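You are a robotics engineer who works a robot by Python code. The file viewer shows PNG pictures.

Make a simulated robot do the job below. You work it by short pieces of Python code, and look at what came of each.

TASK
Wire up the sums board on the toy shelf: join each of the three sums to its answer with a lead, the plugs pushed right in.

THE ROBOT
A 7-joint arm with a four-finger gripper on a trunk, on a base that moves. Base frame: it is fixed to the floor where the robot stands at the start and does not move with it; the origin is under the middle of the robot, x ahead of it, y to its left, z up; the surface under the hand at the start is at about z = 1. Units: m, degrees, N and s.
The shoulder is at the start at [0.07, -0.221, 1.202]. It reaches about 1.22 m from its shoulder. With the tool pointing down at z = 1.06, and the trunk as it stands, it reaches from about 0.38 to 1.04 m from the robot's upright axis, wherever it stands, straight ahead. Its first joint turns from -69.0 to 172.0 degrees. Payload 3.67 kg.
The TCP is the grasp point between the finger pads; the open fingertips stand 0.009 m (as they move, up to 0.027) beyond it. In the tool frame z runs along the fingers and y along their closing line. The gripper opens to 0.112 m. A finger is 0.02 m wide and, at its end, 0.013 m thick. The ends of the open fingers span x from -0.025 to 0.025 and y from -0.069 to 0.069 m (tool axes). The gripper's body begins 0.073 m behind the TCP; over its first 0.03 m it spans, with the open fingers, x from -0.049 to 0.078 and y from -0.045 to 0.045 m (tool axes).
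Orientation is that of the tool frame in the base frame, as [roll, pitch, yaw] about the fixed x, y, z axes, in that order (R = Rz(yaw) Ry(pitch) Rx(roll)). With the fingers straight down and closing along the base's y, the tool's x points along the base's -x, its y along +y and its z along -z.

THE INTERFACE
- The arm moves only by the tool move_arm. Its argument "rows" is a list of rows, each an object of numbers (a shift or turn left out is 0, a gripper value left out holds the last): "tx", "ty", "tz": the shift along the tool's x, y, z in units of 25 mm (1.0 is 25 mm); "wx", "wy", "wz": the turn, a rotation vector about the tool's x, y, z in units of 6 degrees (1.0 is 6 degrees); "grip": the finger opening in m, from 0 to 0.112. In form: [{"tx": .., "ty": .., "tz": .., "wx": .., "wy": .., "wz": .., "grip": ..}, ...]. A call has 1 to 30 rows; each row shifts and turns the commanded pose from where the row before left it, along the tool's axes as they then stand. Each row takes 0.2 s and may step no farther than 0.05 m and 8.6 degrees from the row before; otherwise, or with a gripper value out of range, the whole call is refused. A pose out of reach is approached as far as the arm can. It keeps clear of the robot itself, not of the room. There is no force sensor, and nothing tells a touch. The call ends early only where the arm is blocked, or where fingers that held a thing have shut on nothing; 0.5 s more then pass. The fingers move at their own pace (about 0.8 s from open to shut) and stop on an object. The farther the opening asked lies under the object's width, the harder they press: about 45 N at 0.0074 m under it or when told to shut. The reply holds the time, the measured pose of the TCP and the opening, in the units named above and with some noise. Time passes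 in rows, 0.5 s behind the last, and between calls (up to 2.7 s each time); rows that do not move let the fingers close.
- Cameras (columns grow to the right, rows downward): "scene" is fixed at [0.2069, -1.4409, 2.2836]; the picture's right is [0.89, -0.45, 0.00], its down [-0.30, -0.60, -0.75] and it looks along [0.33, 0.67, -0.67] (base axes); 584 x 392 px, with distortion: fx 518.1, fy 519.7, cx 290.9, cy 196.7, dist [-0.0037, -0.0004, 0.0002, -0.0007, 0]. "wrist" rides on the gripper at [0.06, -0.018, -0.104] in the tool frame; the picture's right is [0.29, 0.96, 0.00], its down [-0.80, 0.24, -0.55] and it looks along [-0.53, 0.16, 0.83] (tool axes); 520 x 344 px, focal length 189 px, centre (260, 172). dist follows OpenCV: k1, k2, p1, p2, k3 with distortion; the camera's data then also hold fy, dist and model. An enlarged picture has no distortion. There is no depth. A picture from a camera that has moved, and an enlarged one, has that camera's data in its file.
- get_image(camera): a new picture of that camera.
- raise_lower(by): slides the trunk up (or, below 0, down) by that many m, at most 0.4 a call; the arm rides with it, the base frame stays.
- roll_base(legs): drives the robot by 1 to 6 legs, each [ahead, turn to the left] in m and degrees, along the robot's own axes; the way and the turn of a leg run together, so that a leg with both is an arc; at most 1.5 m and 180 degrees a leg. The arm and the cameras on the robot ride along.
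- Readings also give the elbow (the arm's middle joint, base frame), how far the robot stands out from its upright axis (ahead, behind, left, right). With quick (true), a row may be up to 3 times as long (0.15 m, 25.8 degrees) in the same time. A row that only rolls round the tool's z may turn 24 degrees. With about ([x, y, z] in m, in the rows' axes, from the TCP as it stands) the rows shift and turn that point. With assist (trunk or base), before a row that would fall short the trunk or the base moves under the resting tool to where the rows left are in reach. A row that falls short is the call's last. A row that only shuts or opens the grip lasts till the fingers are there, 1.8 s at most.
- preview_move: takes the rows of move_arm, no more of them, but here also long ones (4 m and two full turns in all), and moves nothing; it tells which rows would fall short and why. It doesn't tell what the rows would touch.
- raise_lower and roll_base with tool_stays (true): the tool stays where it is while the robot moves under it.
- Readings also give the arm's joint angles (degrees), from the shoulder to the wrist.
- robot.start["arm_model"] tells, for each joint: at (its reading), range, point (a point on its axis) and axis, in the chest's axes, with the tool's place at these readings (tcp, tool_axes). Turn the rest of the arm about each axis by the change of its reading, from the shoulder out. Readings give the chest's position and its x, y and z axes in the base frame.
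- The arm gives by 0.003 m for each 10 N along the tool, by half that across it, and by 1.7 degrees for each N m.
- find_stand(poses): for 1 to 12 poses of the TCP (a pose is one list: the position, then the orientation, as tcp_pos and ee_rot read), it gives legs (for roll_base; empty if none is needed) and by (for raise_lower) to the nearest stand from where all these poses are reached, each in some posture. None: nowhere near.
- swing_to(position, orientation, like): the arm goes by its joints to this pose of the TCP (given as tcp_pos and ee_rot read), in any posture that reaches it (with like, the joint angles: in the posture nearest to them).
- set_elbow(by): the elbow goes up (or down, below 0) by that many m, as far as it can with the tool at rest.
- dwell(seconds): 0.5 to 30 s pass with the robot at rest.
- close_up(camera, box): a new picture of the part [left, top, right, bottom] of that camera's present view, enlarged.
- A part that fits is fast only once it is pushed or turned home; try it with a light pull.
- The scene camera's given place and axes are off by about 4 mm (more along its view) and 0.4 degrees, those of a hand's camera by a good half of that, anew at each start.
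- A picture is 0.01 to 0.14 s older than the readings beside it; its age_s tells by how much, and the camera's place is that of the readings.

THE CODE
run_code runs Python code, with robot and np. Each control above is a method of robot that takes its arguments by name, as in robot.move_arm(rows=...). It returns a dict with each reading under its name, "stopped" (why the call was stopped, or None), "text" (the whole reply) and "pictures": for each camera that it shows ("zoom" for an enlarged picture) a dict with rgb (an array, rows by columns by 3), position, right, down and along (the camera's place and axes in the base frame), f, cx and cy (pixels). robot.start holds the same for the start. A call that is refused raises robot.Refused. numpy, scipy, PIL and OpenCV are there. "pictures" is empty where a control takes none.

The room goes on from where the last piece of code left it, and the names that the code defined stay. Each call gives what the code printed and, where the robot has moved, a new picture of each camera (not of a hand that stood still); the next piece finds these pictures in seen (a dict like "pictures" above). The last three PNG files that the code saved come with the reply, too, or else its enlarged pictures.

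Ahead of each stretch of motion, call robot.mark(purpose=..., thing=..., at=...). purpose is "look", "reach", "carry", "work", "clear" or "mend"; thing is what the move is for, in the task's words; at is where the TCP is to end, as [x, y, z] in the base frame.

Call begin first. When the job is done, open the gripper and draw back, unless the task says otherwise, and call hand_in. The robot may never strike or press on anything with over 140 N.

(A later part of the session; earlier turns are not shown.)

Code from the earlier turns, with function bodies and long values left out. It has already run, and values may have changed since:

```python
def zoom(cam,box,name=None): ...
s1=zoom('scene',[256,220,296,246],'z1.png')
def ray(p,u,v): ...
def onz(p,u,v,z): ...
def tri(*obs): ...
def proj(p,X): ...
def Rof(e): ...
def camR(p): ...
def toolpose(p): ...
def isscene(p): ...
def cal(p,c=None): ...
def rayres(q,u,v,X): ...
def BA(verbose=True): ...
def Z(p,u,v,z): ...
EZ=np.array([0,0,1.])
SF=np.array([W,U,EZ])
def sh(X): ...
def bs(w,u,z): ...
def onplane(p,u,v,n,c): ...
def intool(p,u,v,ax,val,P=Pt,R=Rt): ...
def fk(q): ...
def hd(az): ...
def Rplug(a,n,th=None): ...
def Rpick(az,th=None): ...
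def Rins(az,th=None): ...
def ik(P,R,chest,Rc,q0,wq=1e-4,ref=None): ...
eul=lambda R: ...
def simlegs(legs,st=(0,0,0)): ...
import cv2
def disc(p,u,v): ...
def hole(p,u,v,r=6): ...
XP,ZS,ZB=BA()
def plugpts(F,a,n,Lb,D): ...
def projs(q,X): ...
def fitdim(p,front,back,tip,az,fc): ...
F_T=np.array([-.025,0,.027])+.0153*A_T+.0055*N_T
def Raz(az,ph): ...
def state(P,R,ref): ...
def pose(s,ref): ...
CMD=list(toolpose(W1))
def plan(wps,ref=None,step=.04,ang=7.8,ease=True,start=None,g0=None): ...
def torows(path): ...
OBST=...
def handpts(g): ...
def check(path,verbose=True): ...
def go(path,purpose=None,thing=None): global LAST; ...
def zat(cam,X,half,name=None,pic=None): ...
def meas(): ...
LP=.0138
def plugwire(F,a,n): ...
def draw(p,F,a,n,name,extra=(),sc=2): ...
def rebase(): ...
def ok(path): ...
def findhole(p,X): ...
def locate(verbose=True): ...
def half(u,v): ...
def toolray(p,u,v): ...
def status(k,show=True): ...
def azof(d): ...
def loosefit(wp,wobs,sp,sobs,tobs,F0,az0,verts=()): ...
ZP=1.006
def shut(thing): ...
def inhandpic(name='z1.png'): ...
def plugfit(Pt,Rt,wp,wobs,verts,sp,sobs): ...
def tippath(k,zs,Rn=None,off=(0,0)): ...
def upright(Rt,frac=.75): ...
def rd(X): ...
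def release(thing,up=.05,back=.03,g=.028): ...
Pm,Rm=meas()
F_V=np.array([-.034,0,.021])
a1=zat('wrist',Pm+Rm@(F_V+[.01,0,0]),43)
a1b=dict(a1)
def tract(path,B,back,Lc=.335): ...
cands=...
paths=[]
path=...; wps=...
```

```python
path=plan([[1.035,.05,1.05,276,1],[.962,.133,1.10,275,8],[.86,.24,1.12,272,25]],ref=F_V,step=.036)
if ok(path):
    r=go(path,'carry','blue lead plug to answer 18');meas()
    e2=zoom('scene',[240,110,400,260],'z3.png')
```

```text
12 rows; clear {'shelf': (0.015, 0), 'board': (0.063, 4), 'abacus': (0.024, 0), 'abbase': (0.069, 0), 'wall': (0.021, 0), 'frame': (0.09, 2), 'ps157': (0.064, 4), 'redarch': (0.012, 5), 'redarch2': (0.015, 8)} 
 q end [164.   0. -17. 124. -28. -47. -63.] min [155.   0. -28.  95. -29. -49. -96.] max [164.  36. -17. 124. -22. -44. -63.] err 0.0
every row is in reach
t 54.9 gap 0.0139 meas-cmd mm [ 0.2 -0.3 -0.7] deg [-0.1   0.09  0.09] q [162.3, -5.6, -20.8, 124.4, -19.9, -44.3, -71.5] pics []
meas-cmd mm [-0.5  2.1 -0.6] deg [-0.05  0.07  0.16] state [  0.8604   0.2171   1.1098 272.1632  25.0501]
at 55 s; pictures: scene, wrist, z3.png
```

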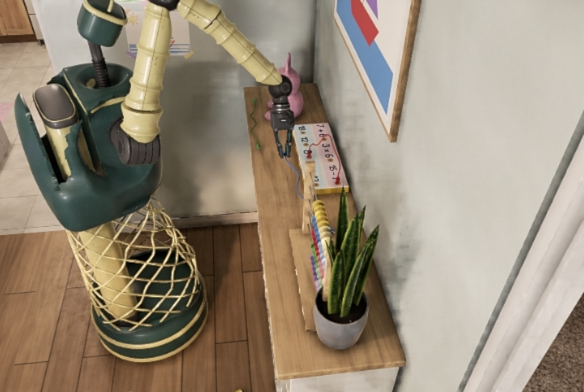

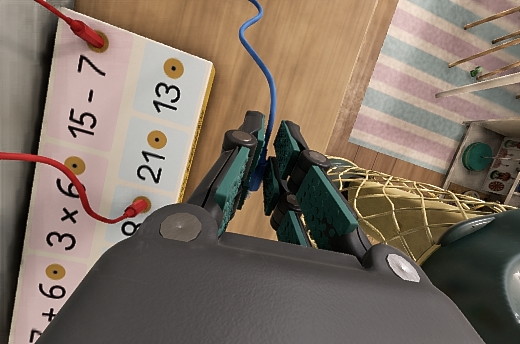

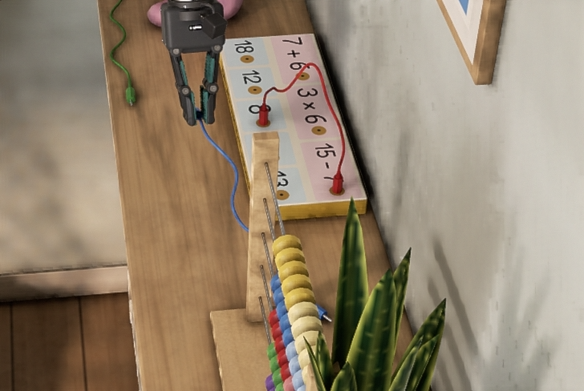

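```python
e1=zoom('scene',[290,190,360,240],'z1.png')
print(sh(Z(e2,330,320,ZP)),sh(Z(e2,320,310,ZP)),[sh(Z(e2,u,v,z)) for u,v,z in((247,230,1.002),(247,230,1.02),(234,210,1.02))])
Pt,Rt=locate()
W3=seen['wrist']
print(sh(tri((cal(W3),261,10),(cal(e2),234,210))[0]),tri((cal(W3),261,10),(cal(e2),234,210))[1])
path=plan([[.72,.31,1.10,270,48],[.69,.41,1.08,285,66],[.78,.52,1.085,318,80],[.971,.49,1.055,348,90]],ref=F_V,step=.038)
ok(path)
e1=zoom('scene',[290,190,360,240],'z1.png')
```

```text
[ 1.0003 -0.0768  1.006 ] [ 0.9906 -0.0572  1.006 ] [array([0.918, 0.114, 1.002]), array([0.9147, 0.0944, 1.02  ]), array([0.9024, 0.1382, 1.02  ])]
seen ['a13', 'a21', 's36', 's76'] true-read mm [ 0.  -0.5  0.8] [ 0.02 -0.02 -0.07] res [0.12 0.06 0.12 0.06] read-cmd [-0.5  2.1 -0.6] true-cmd [-0.5  1.6  0.2]
[0.8937 0.0835 1.0684] [0.0003, 0.0003]
20 rows; clear {'shelf': (0.043, 19), 'board': (0.033, 19), 'bear': (0.043, 16), 'feet': (0.042, 16), 'redarch2': (0.064, 0)} 
 q end [ 139.  -20.    5.  128. -125.  -76.   -0.] min [ 139.  -23.  -21.  126. -125.  -81.  -70.] max [166.  -7.  30. 136. -20. -44.  -0.] err 0.0
every row is in reach
at 55 s; pictures: scene, wrist, z1.png
```

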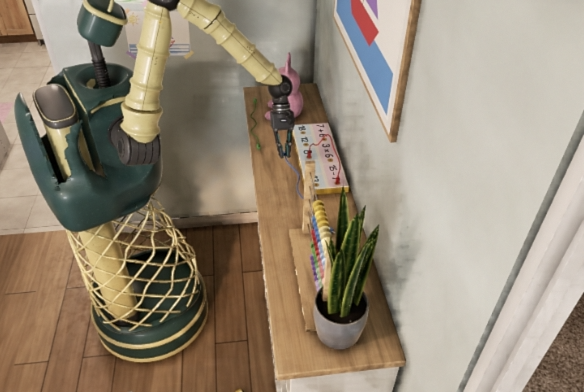

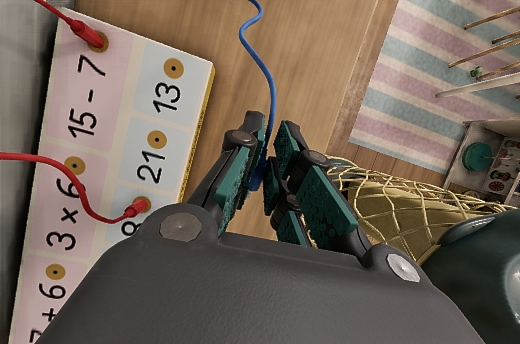

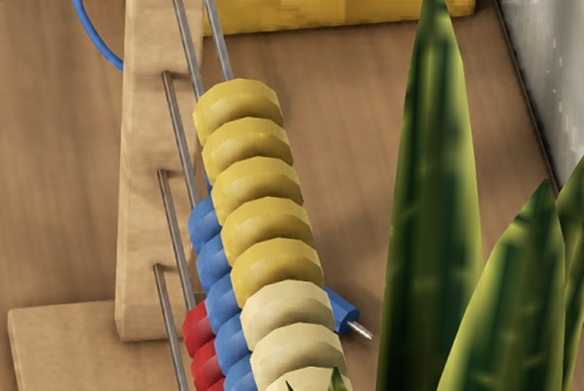

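```python
tip=Z(e1,372,336,ZP);fr=Z(e1,348,322,ZP);print(sh(tip),sh(fr),azof(tip-fr),np.linalg.norm(tip-fr))
print('abacus front corner now/before',sh(Z(e1,9,311,1.011)),sh(Z(s1,482,145,1.011)))
e4=zat('scene',fr,12);draw(e4,fr,hd(azof(tip-fr)),EZ,'z1.png',extra=[bs(.967,-.050,1.011),bs(.967,-.050,1.0)])
print('post',sh(Z(e1,116,341,1.011)),'cable',sh(Z(e1,209,190,1.02)),sh(Z(e1,209,190,1.04)))
```

```text
[ 1.0021 -0.0783  1.006 ] [ 0.9932 -0.0687  1.006 ] 312.7021570006286 0.013039195302484359
abacus front corner now/before [ 0.8461 -0.0499  1.011 ] [ 0.8463 -0.0489  1.011 ]
post [ 0.8899 -0.0733  1.011 ] cable [0.9431 0.0062 1.02  ] [ 0.939  -0.0143  1.04  ]
at 55 s; pictures: z1.png
```

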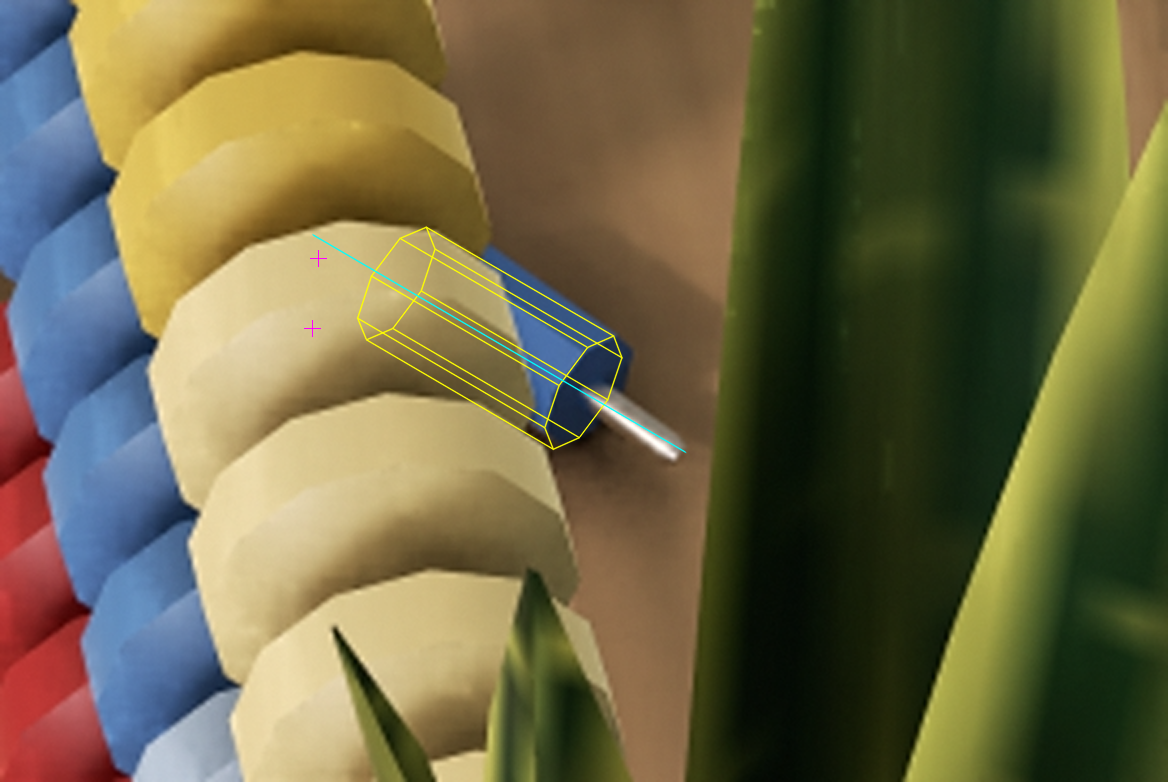

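```python
CMD[0],CMD[1]=Pt,Rt
T=sh(XP['a18'])
path=plan([[.862,.295,1.125,271,33],[.78,.325,1.11,268,46],[.685,.35,1.09,271,59],[.675,.43,1.08,286,69],[.78,.52,1.085,318,80],[T[0],T[1],T[2]+LP+.010,348,90]],ref=F_V,step=.036)
print(tract(path,[.977,-.048],F_V+[.026,0,0],.32).round(3))
if ok(path):
    r=go(path,'carry','blue lead plug to answer 18');print(r['text'])
    Fh,ah,nh=F_V+[0,.0005,0],np.array([-1.,0,0]),np.array([0,0,-1.]);TIP=Fh+ah*LP
    Pt,Rt,pw,ps=status('a18')
    e2=zoom('scene',[230,100,380,240],'z3.png')
```

```text
[[  0.861   0.23    1.133   0.974  -0.041 112.618]
 [  0.862   0.253   1.137   0.966  -0.02  110.764]
 [  0.856   0.282   1.139   0.955   0.009 109.95 ]
 [  0.824   0.295   1.135   0.947   0.029 114.802]
 [  0.791   0.303   1.13    0.937   0.047 119.756]
 [  0.758   0.313   1.126   0.924   0.067 124.151]
 [  0.724   0.32    1.12    0.91    0.086 128.509]
 [  0.692   0.33    1.114   0.893   0.106 131.93 ]
 [  0.681   0.359   1.109   0.876   0.127 130.007]
 [  0.678   0.393   1.105   0.859   0.148 126.48 ]
 [  0.678   0.425   1.104   0.844   0.17  123.087]
 [  0.689   0.453   1.106   0.834   0.186 118.501]
 [  0.712   0.48    1.107   0.828   0.2   112.497]
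 [  0.741   0.502   1.109   0.824   0.211 105.954]
 [  0.773   0.516   1.11    0.823   0.217  99.478]
 [  0.806   0.518   1.11    0.823   0.217  93.182]
 [  0.842   0.517   1.106   0.823   0.217  86.273]
 [  0.878   0.514   1.1     0.823   0.217  79.514]
 [  0.912   0.508   1.093   0.823   0.217  72.93 ]
 [  0.942   0.5     1.086   0.823   0.217  67.133]
 [  0.962   0.493   1.082   0.823   0.217  63.328]
 [  0.971   0.49    1.079   0.823   0.217  61.442]]
22 rows; clear {'shelf': (0.041, 21), 'board': (0.031, 21), 'bear': (0.043, 18), 'feet': (0.042, 18), 'pa8': (0.109, 2), 'redarch': (0.114, 1), 'redarch2': (0.049, 1)} 
 q end [ 139.  -21.    5.  128. -125.  -75.    1.] min [ 139.  -23.  -20.  122. -125.  -82.  -71.] max [164.  -7.  31. 135. -19. -45.   1.] err 0.0
every row is in reach
t 63.6 gap 0.0139 meas-cmd mm [ 1.8  0.2 -1.4] deg [-0.04 -0.3  -0.17] q [136.7, -6.7, 12.5, 128.0, -129.8, -87.8, -8.8] pics []
clock: 63.6
tcp_pos: [1.0635, 0.1438, 1.086]
ee_rot: [-5.3, -89.7, 153.4]
finger_gap: 0.0139
joint angles: [136.7, -6.7, 12.5, 128.0, -129.8, -87.8, -8.8]
elbow: [0.7844, 0.1962, 1.5534]
joints allow a turn about the tool's z of: [210.0, -30.0]
trunk travel left (down, up): [-0.65, 0.19]
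robot x, y, heading: [0.3227, 0.3136, 4.9]
stands out: [0.756, 0.28, 0.3, 0.3]
chest position: [0.323, 0.3114, 1.2027]
chest axes: [[0.9966, 0.0829, -0.0003], [-0.0829, 0.9966, 0.0003], [0.0004, -0.0002, 1.0]]
seen ['a13', 'a21'] true-read mm [-1.7 -0.4 -1.9] [ 0.03  0.01 -0.  ] res [0.12 0.15] read-cmd [ 1.9  0.7 -0.8] true-cmd [ 0.2  0.3 -2.7]
tip - socket mm [ 0.4 -0.2  7.4] axis [ 0.006  0.001 -1.   ] cmd tip [-0.1 -0.5 10. ]
at 64 s; pictures: scene, wrist, z1.png, z2.png, z3.png
```

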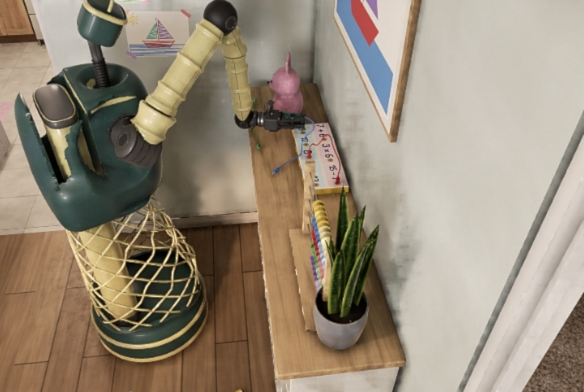

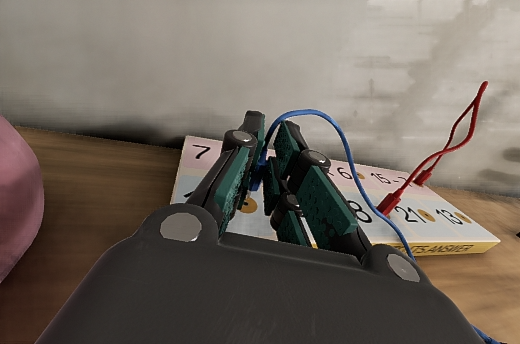

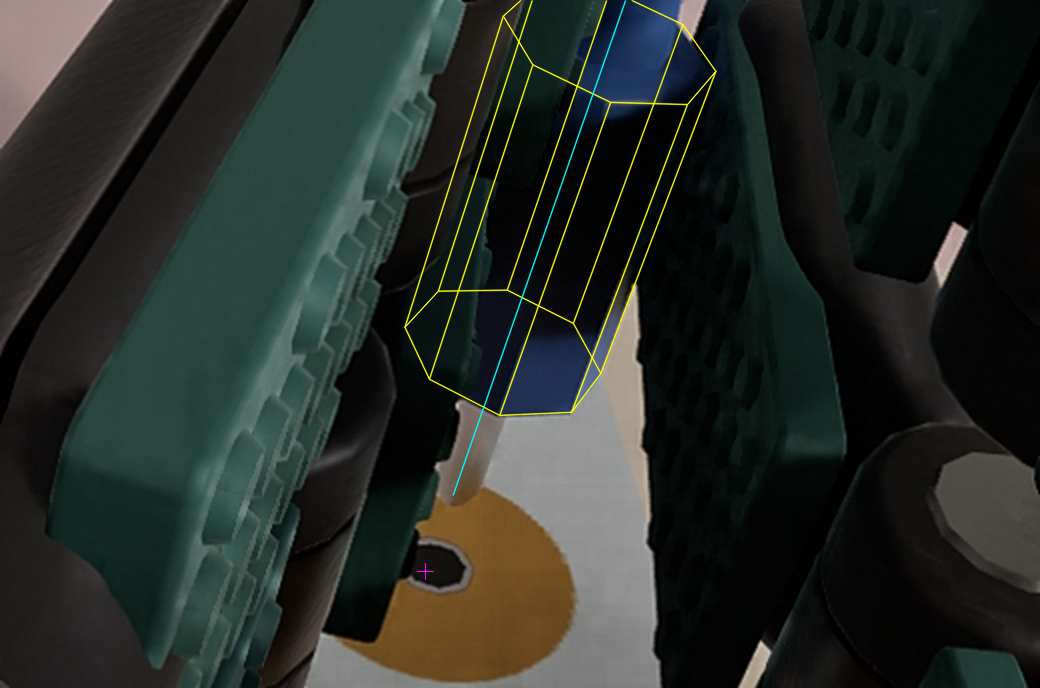

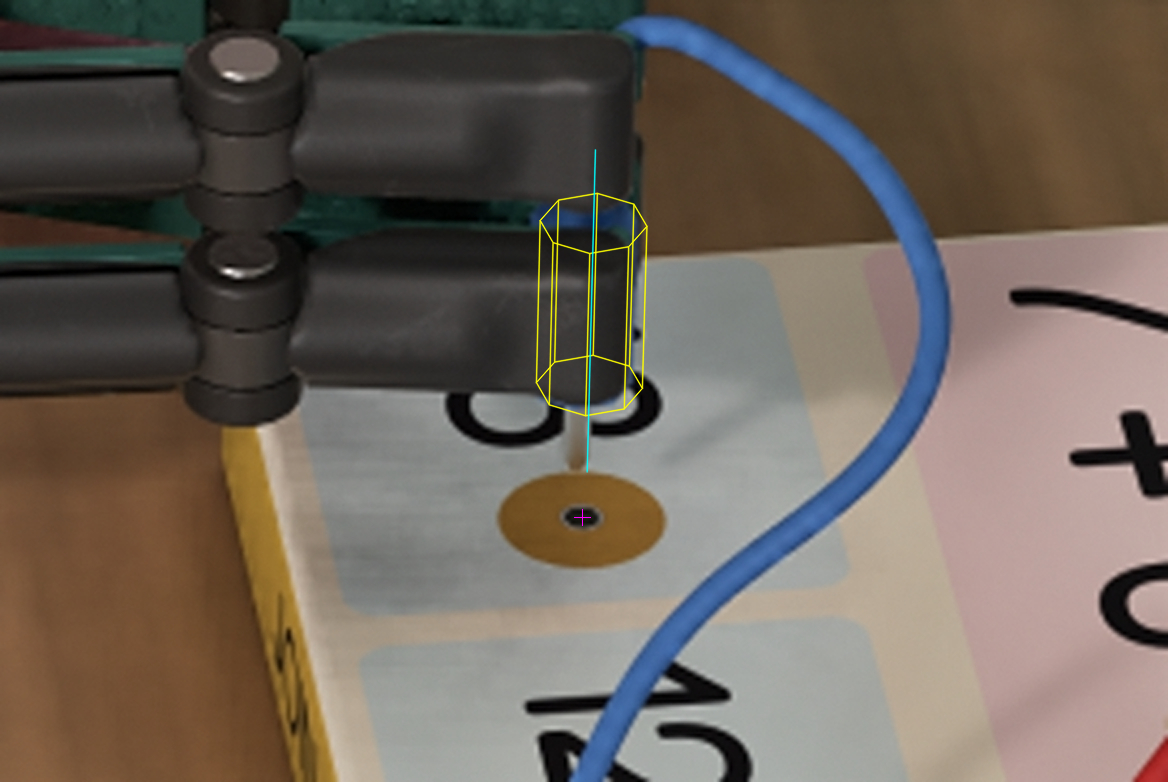

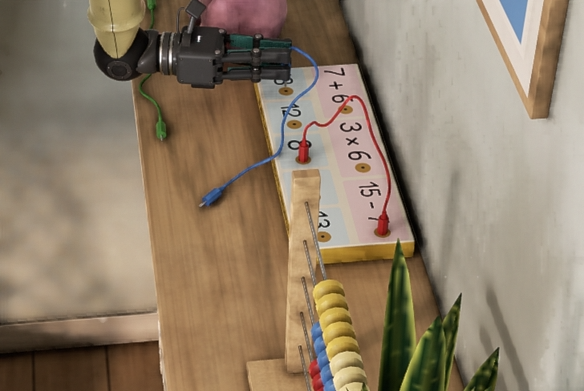

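```python
o,d=toolray(pw,*half(436,566));ow=Pt+Rt@o;dw=Rt@d;e=XP['a18']-ow;corr=e-dw*(e@dw);print('corr',sh(corr)*1000)
Pt=Pt+corr
o,d=toolray(pw,*half(454,497));ow=Pt+Rt@o;dw=Rt@d
os_,ds=ray(cal(ps),*half(576,469))
M1=np.eye(3)-np.outer(dw,dw);M2=np.eye(3)-np.outer(ds,ds);X=np.linalg.solve(M1+M2,M1@ow+M2@os_)
print('tip-socket',sh(X-XP['a18'])*1000,np.linalg.norm(M1@(X-ow))*1000,'tip in tool',Rt.T@(X-Pt),TIP)
e1=zoom('scene',[258,155,304,186],'z1.png')
```

```text
corr [-0.1521  0.7429 -0.4629]
tip-socket [-0.8147  0.6514  7.4682] 0.18260129316016482 tip in tool [-0.0473  0.0006  0.02  ] [-0.0478  0.0005  0.021 ]
at 64 s; pictures: z1.png
```

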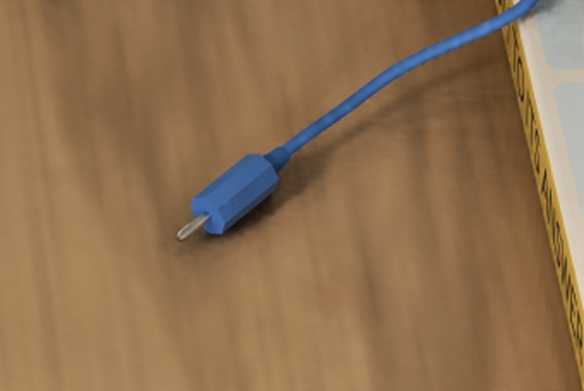

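```python
Fh=np.array([-.0335,.0006,.020]);TIP=Fh+ah*LP
CMD[0],CMD[1]=Pt,Rt
r=go(tippath('a18',[.004,.001,-.002,-.0055],upright(Rt,1)),'work','blue lead plug into answer 18')
Pt,Rt,pw,ps=status('a18')
```

```text
t 65.1 gap 0.0139 meas-cmd mm [ 1.1 -1.3  1.7] deg [-0.36 -0.18  0.06] q [135.2, -6.6, 12.3, 127.6, -130.2, -88.6, -8.5] pics []
seen ['s36'] true-read mm [-0.9  0.5 -2.8] [ 0.03  0.02 -0.01] res [0.06] read-cmd [ 1.9 -2.4  3.8] true-cmd [ 1.1 -1.9  0.9]
tip - socket mm [ 1.2 -2.2 -4.5] axis [ 0.003 -0.007 -1.   ] cmd tip [ 0.   0.  -5.5]
at 65 s; pictures: scene, wrist, z1.png, z3.png, z2.png
```

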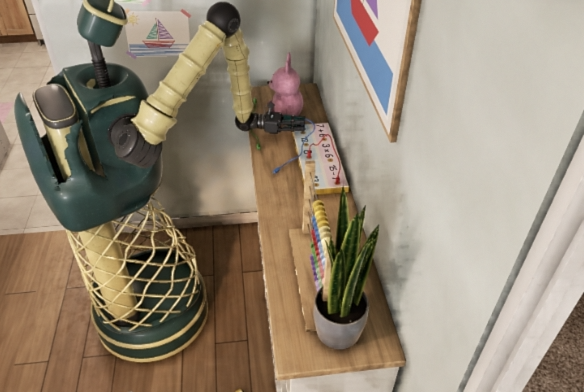

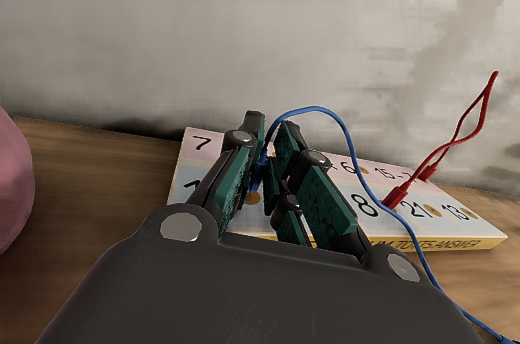

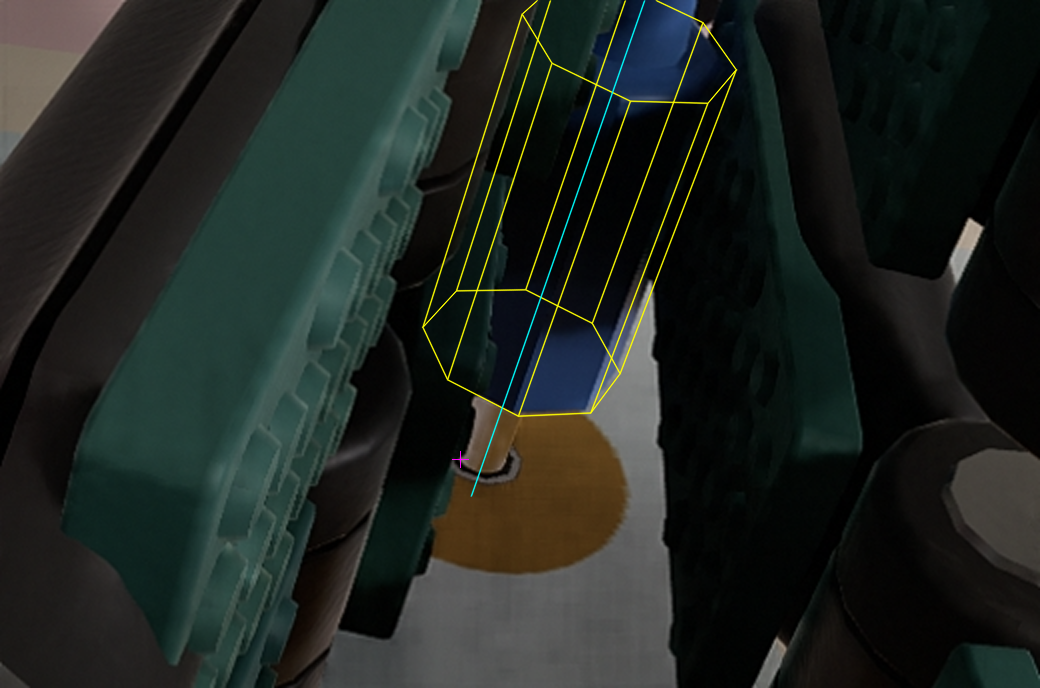

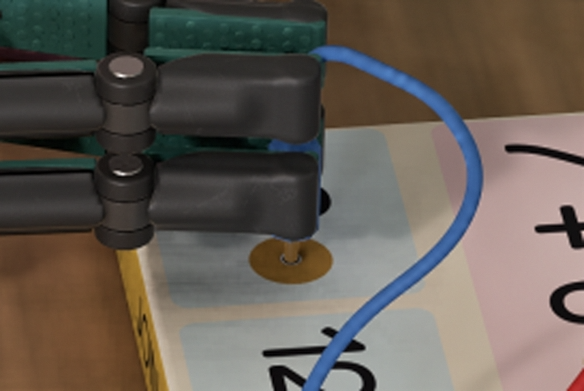

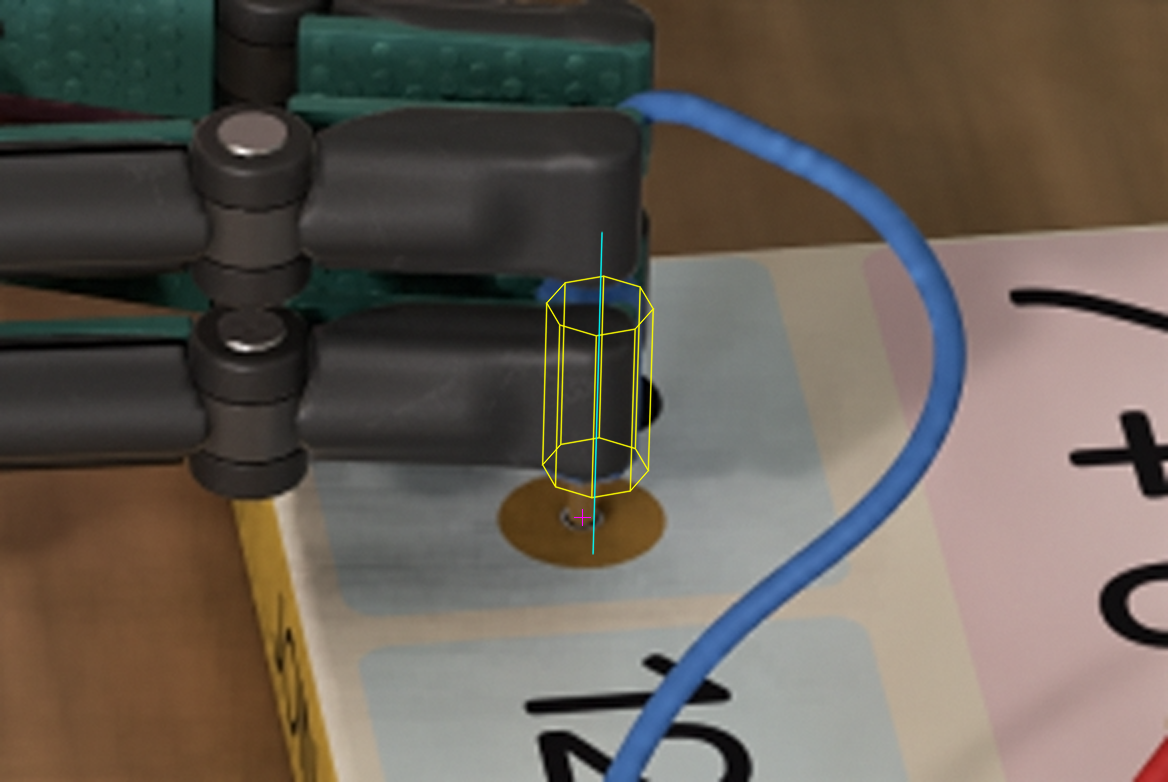

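```python
r=go(tippath('a18',[-.009,-.0125,-.0155,-.018,-.0195]),'work','blue lead plug into answer 18')
def seatpics(k):
    Pm,Rm=meas()
    pw=zat('wrist',Pm+Rm@(Fh-ah*.004),43);q=dict(pw);q['rgb']=(255*(pw['rgb']/255.)**.6).astype(np.uint8)
    ring=[Pm+Rm@(Fh+.0108*(np.cos(t)*nh+np.sin(t)*np.cross(ah,nh))) for t in np.arange(12)*np.pi/6]
    draw(q,Pm+Rm@Fh,Rm@ah,Rm@nh,'z1.png',extra=ring)
    ps=zat('scene',XP[k]+EZ*.02,16,'z3.png');draw(ps,XP[k],-EZ,hd(state(Pm,Rm,F_T)[3]),'z2.png')
    return pw,ps
pw,ps=seatpics('a18')
```

```text
t 66.3 gap 0.0139 meas-cmd mm [ 1.4 -2.4  6. ] deg [-0.33 -0.62 -0.04] q [133.7, -7.2, 11.9, 127.0, -130.2, -89.4, -7.4] pics []
meas-cmd mm [ 2.1 -2.   7.6] deg [-0.43 -0.68  0.01] state [  0.9934   0.484    1.05   347.7683  90.7556]
at 67 s; pictures: scene, wrist, z1.png, z3.png, z2.png
```

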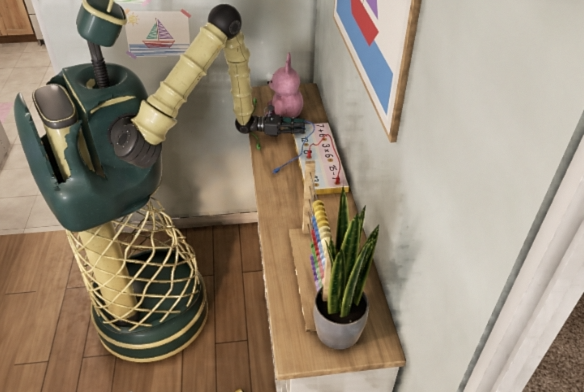

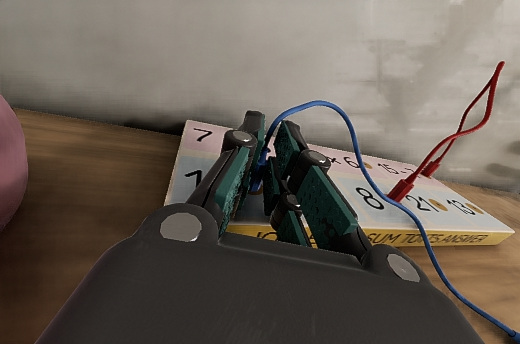

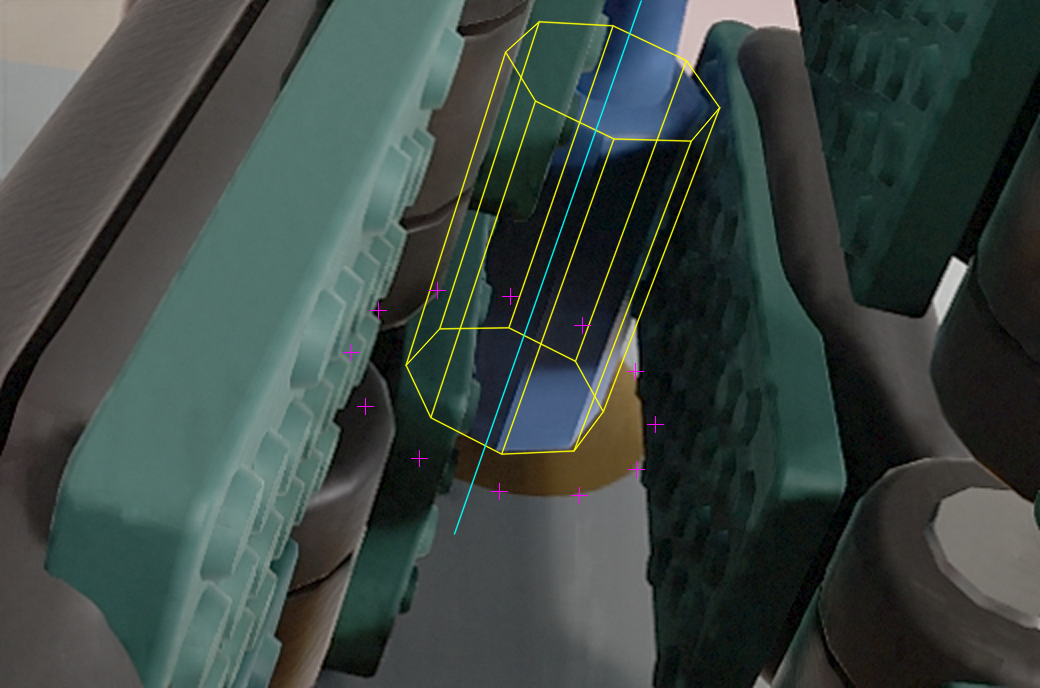

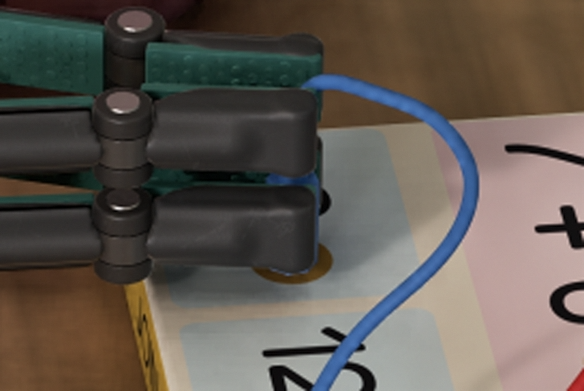

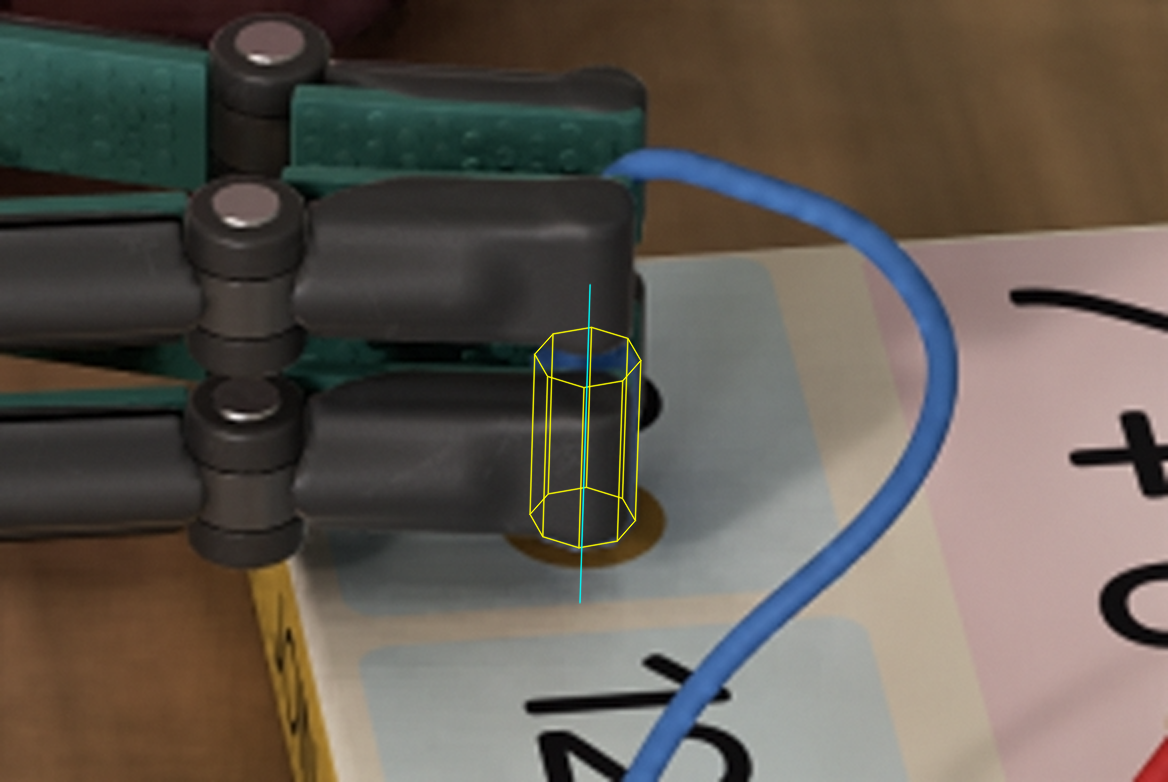

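```python
r=go(tippath('a18',[-.017,-.0145,-.013]),'work','blue lead plug in answer 18, light pull')
pw,ps=seatpics('a18')
e1=zoom('scene',[258,155,304,186],'z3.png')
```

```text
t 67.8 gap 0.0139 meas-cmd mm [ 1.9 -2.4 -0.1] deg [-0.24  0.17  0.16] q [134.3, -7.0, 12.0, 127.3, -130.1, -88.5, -7.8] pics []
meas-cmd mm [ 3.6 -1.4  2.4] deg [-0.29  0.27  0.09] state [  0.9946   0.4847   1.0507 347.8558  89.7967]
at 69 s; pictures: scene, wrist, z1.png, z2.png, z3.png
```

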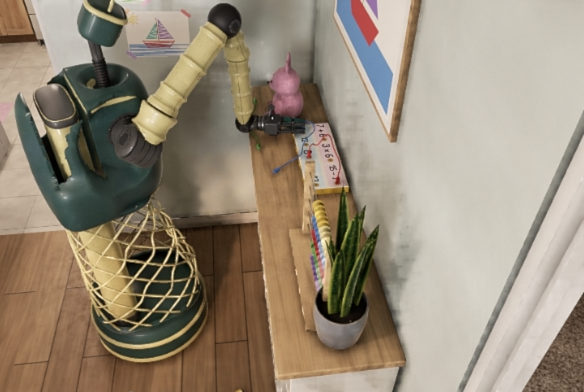

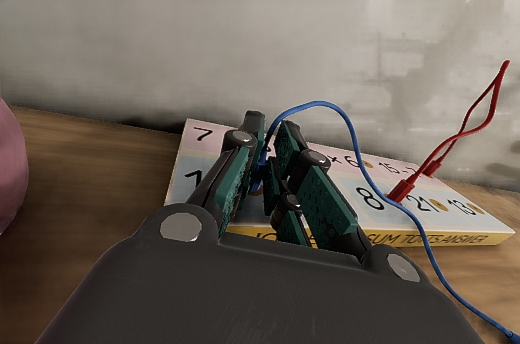

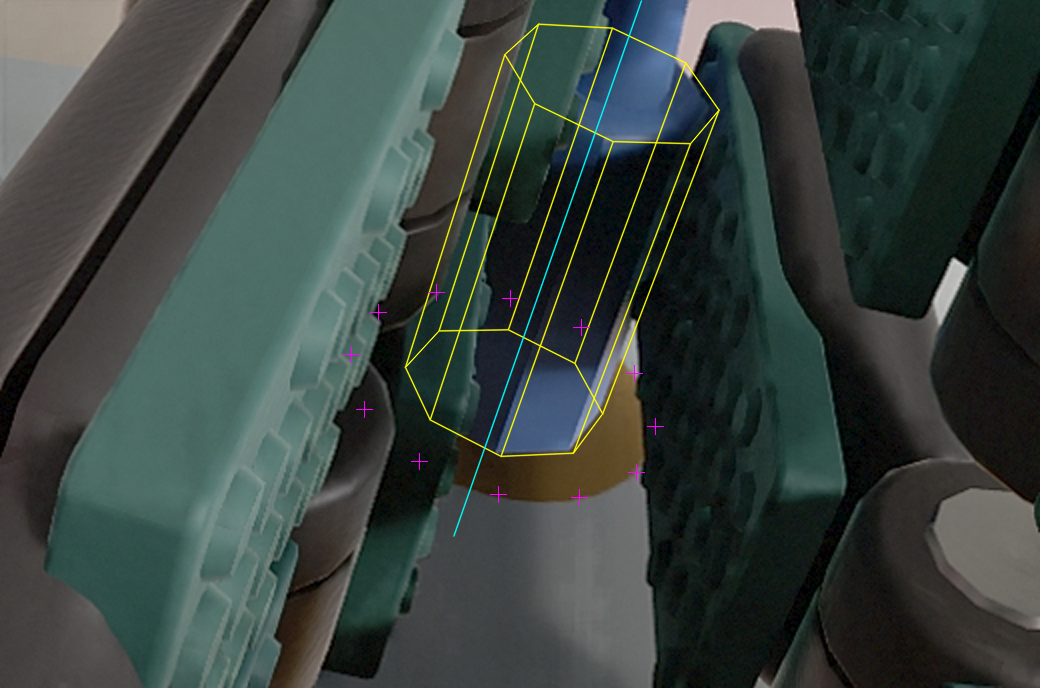

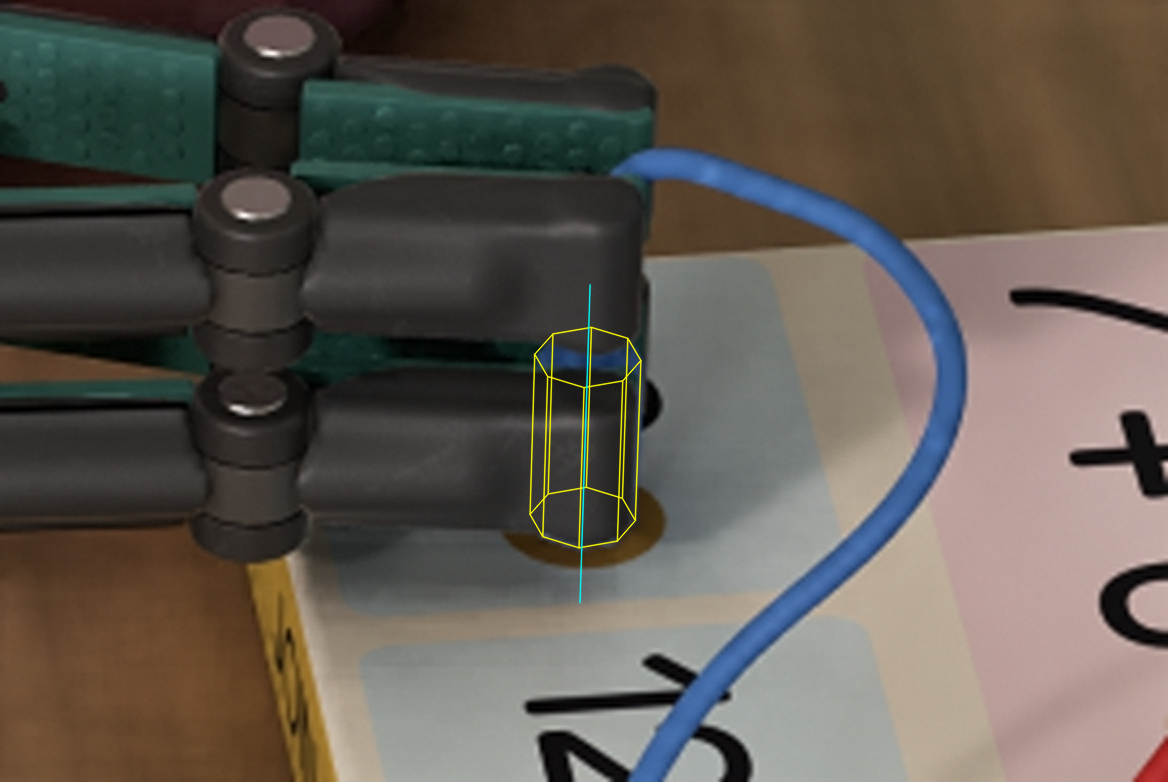

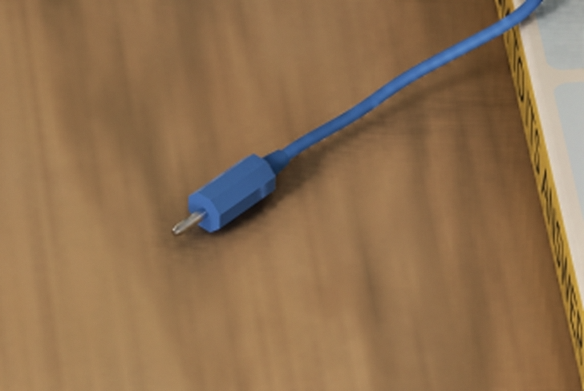

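```python
tip=Z(e1,174,233,ZP);sr=Z(e1,285,155,ZP);print(sh(tip),sh(sr),azof(tip-sr),np.linalg.norm(tip-sr))
P,R=CMD
path=[(P,R,.03)]+[(P-R[:,2]*.06*b+EZ*.05*a,R,.03) for a,b in((.05,.15),(.3,.5),(.75,.85),(1,1))]
if ok(path):
    go(path,'clear','blue lead plug in answer 18');Pt,Rt=locate()
    e1=zoom('scene',[258,155,304,186],'z1.png')
    e2=zoom('scene',[240,100,370,200],'z2.png')
    e3=zat('scene',XP['a18']+EZ*.02,16);draw(e3,XP['a18'],-EZ,hd(348),'z3.png')
```

```text
[0.8171 0.2642 1.006 ] [0.8551 0.2984 1.006 ] 221.9506405448782 0.05104989405962421
5 rows; clear {'shelf': (0.018, 0), 'board': (0.008, 0), 'bear': (0.06, 3), 'feet': (0.055, 2)} 
 q end [ 142.   -8.   19.  133. -124.  -90.  -10.] min [ 134.   -8.   12.  127. -130.  -90.  -10.] max [ 142.   -7.   19.  133. -124.  -89.   -7.] err 0.0
every row is in reach
t 71.0 gap 0.0301 meas-cmd mm [ 3.4 -1.9 -1.5] deg [-0.3   0.05  0.16] q [141.5, -7.9, 18.3, 133.3, -124.6, -90.0, -9.8] pics []
seen ['a13', 'a21', 's76'] true-read mm [-1.9  3.  -1.4] [ 0.09 -0.   -0.04] res [0.09 0.15 0.15] read-cmd [ 2.3 -2.6  0.9] true-cmd [ 0.4  0.4 -0.5]
at 71 s; pictures: scene, wrist, z1.png, z2.png, z3.png
```

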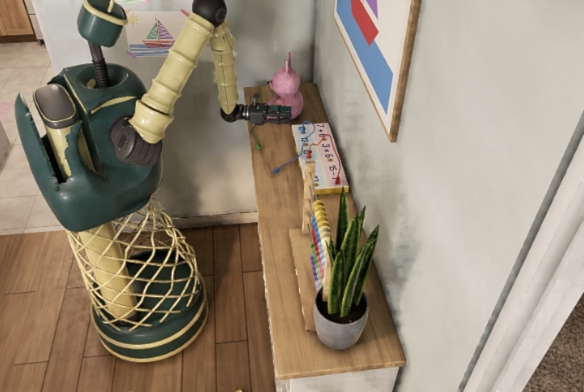

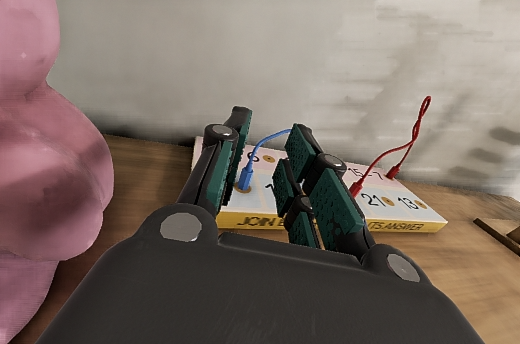

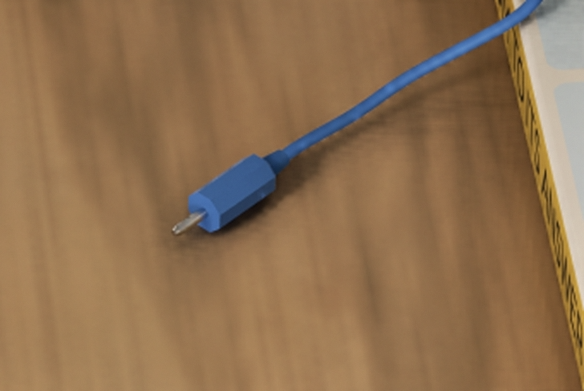

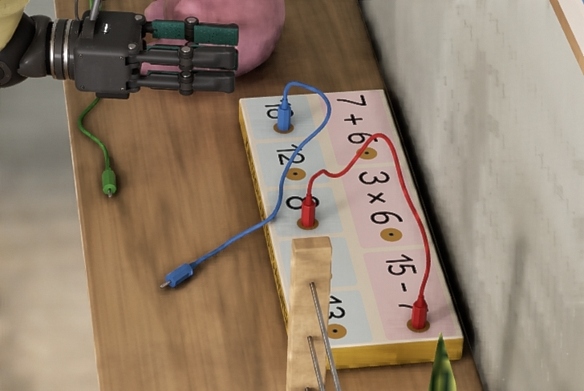

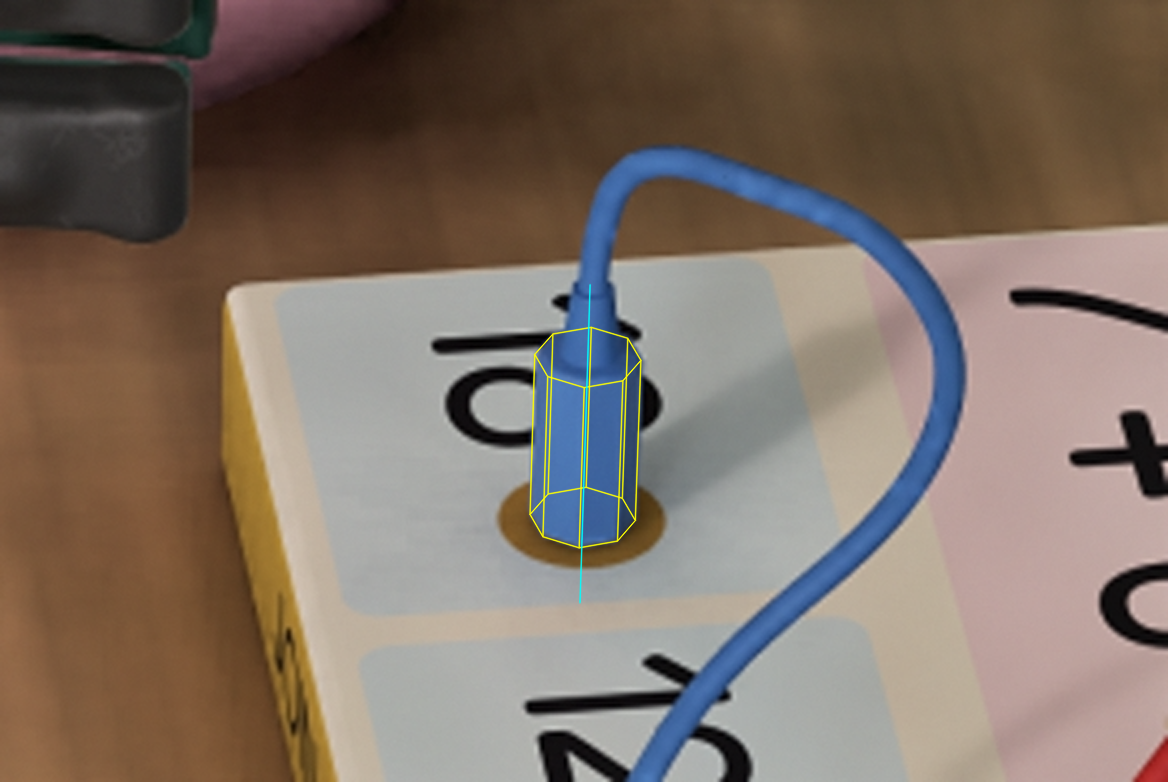

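```python
CMD[0],CMD[1]=Pt,Rt
OBST['pa18']=([.963,.482,1],[.979,.498,1.09])
tip=Z(e1,174,233,ZP);sr=Z(e1,285,155,ZP);azB=azof(tip-sr);FB=sh(tip-hd(azB)*.0136);print(FB,azB)
C_T=np.array([-.025,0,.027])
G=sh(bs(*FB)-hd(azB)*.0163)
path=plan([[.85,.35,1.08,290,62,.036],[G[0],G[1],1.03,226,45,.04]],ref=C_T)
b=check(path,False)
if min(v[0] for v in b.values())>.02 and ok(path):
    r=go(path,'reach','blue lead other plug');Pm,Rm=meas()
    Pt,Rt=locate()
    a1=zat('wrist',bs(*FB)-hd(azB)*.012,43);draw(a1,bs(*FB),hd(azB),EZ,'z1.png')
    e1=zat('scene',bs(*FB)+EZ*.02,20);draw(e1,bs(*FB),hd(azB),EZ,'z2.png',extra=[CMD[0]+CMD[1]@[x,y,.0263] for x in(-.025,.025) for y in(-.02,.02)])
else: print(b)
```

```text
[0.8273 0.2733 1.006 ] 221.9506405448782
{'shelf': (0.033, 18), 'board': (0.05, 18), 'abacus': (0.275, 18), 'abbase': (0.288, 18), 'wall': (0.12, 18), 'frame': (0.185, 18), 'bear': (0.055, 9), 'feet': (0.067, 0), 'plant': (0.473, 18), 'fwall': (0.372, 4), 'pa8': (0.044, 18), 'ps157': (0.191, 18), 'redarch': (0.049, 18), 'redarch2': (0.005, 18), 'pa18': (0.045, 0)}
at 71 s; pictures: none, as the robot has not moved
```

```python
def cmask(p,col):
    im=p['rgb'].astype(float);r,g,b=im[...,0],im[...,1],im[...,2]
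    m={'red':(r>1.9*g+8)&(r>1.8*b),'blue':(b>1.35*r+8)&(b>1.12*g),'green':(g>1.2*r+4)&(g>1.45*b+4)}[col]
    return m
def carve(pics,col,lo=(.9,.1,1.03),hi=(1.11,.56,1.26),d=.002):
    Gd=np.stack(np.meshgrid(*[np.arange(a,b,d) for a,b in zip(lo,hi)],indexing='ij'),-1).reshape(-1,3);X=Gd@SF
    for p,off in pics:
        m=cv2.dilate(cmask(p,col).astype(np.uint8),np.ones((3,3)));uv=projs(cal(p),X-off).round().astype(int)
        k=(uv[:,0]>=0)&(uv[:,0]<m.shape[1])&(uv[:,1]>=0)&(uv[:,1]<m.shape[0]);k[k]=m[uv[k,1],uv[k,0]]>0;X=X[k]
    return X@SF.T
def summ(C,step=.015):
    for u in np.arange(C[:,1].min(),C[:,1].max()+.001,step):
        k=(C[:,1]>=u)&(C[:,1]<u+step)
        if k.any(): print('u %.3f w %.3f-%.3f z %.3f-%.3f'%(u,C[k,0].min(),C[k,0].max(),C[k,2].min(),C[k,2].max()))
wz=zoom('wrist',[300,85,480,205],'z1.png');off=Pt-toolpose(wz)[0]
RC=carve([(e2,0),(wz,off)],'red');summ(RC)
```

```text
u 0.136 w 1.046-1.060 z 1.030-1.104
u 0.151 w 1.044-1.060 z 1.030-1.128
u 0.166 w 1.036-1.066 z 1.030-1.140
u 0.181 w 1.028-1.070 z 1.030-1.148
u 0.196 w 1.024-1.070 z 1.030-1.168
u 0.211 w 1.016-1.060 z 1.030-1.182
u 0.226 w 1.008-1.064 z 1.030-1.188
u 0.241 w 0.994-1.062 z 1.030-1.188
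u 0.256 w 0.980-1.018 z 1.124-1.180
u 0.271 w 0.962-1.000 z 1.074-1.166
u 0.286 w 0.958-0.990 z 1.072-1.122
u 0.301 w 0.962-0.986 z 1.030-1.110
u 0.316 w 0.964-0.980 z 1.032-1.098
u 0.331 w 0.964-0.982 z 1.044-1.076
u 0.376 w 0.922-0.926 z 1.178-1.182
at 71 s; pictures: z1.png
```

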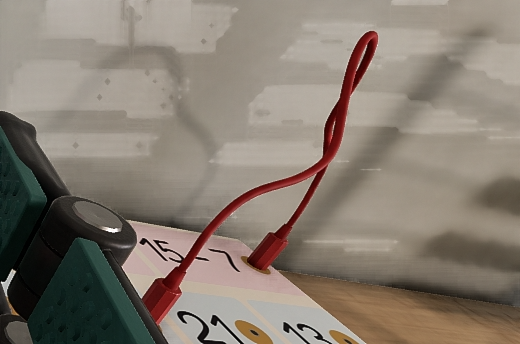

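```python
del OBST['redarch'],OBST['redarch2']
RA=np.array([[.972,.321,1.067],[.975,.30,1.10],[.99,.275,1.13],[1.005,.255,1.165],[1.02,.235,1.185],[1.04,.21,1.16],[1.055,.18,1.125],[1.052,.153,1.07]])
for i in range(len(RA)-1): OBST['red%d'%i]=(RA[i:i+2].min(0)-.002,RA[i:i+2].max(0)+.002)
b=check(path,False)
if min(v[0] for v in b.values())>.02 and ok(path):
    r=go(path,'reach','blue lead other plug');Pm,Rm=meas()
    Pt,Rt=locate()
    a1=zat('wrist',bs(*FB)-hd(azB)*.012,43);draw(a1,bs(*FB),hd(azB),EZ,'z1.png')
    e1=zat('scene',bs(*FB)+EZ*.02,20);draw(e1,bs(*FB),hd(azB),EZ,'z2.png',extra=[CMD[0]+CMD[1]@[x,y,.0263] for x in(-.025,.025) for y in(-.02,.02)])
else: print(b)
```

```text
19 rows; clear {'shelf': (0.033, 18), 'board': (0.05, 18), 'bear': (0.055, 9), 'feet': (0.067, 0), 'pa8': (0.044, 18), 'pa18': (0.045, 0), 'red0': (0.034, 18), 'red1': (0.039, 18), 'red2': (0.067, 18), 'red3': (0.092, 18), 'red4': (0.116, 18)} 
 q end [145.  27.  10. 112. -39. -87.   4.] min [ 142.   -7.   10.  112. -122.  -91.  -20.] max [146.  27.  24. 133. -39. -87.   4.] err 0.0
every row is in reach
t 75.7 gap 0.0392 meas-cmd mm [ 2.2 -1.2  1.3] deg [-0.03 -0.17  0.07] q [145.2, 26.2, 9.1, 112.2, -38.9, -86.4, 3.5] pics []
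meas-cmd mm [ 1.4 -1.7  1.7] deg [-0.07 -0.18  0.03] state [  0.8297   0.2709   1.029  226.0307  44.9293]
seen ['a21'] true-read mm [ 0.4  0.9 -0. ] [ 0.   -0.    0.01] res [0.03] read-cmd [ 1.4 -1.7  1.7] true-cmd [ 1.8 -0.8  1.6]
at 76 s; pictures: scene, wrist, z1.png, z2.png
```

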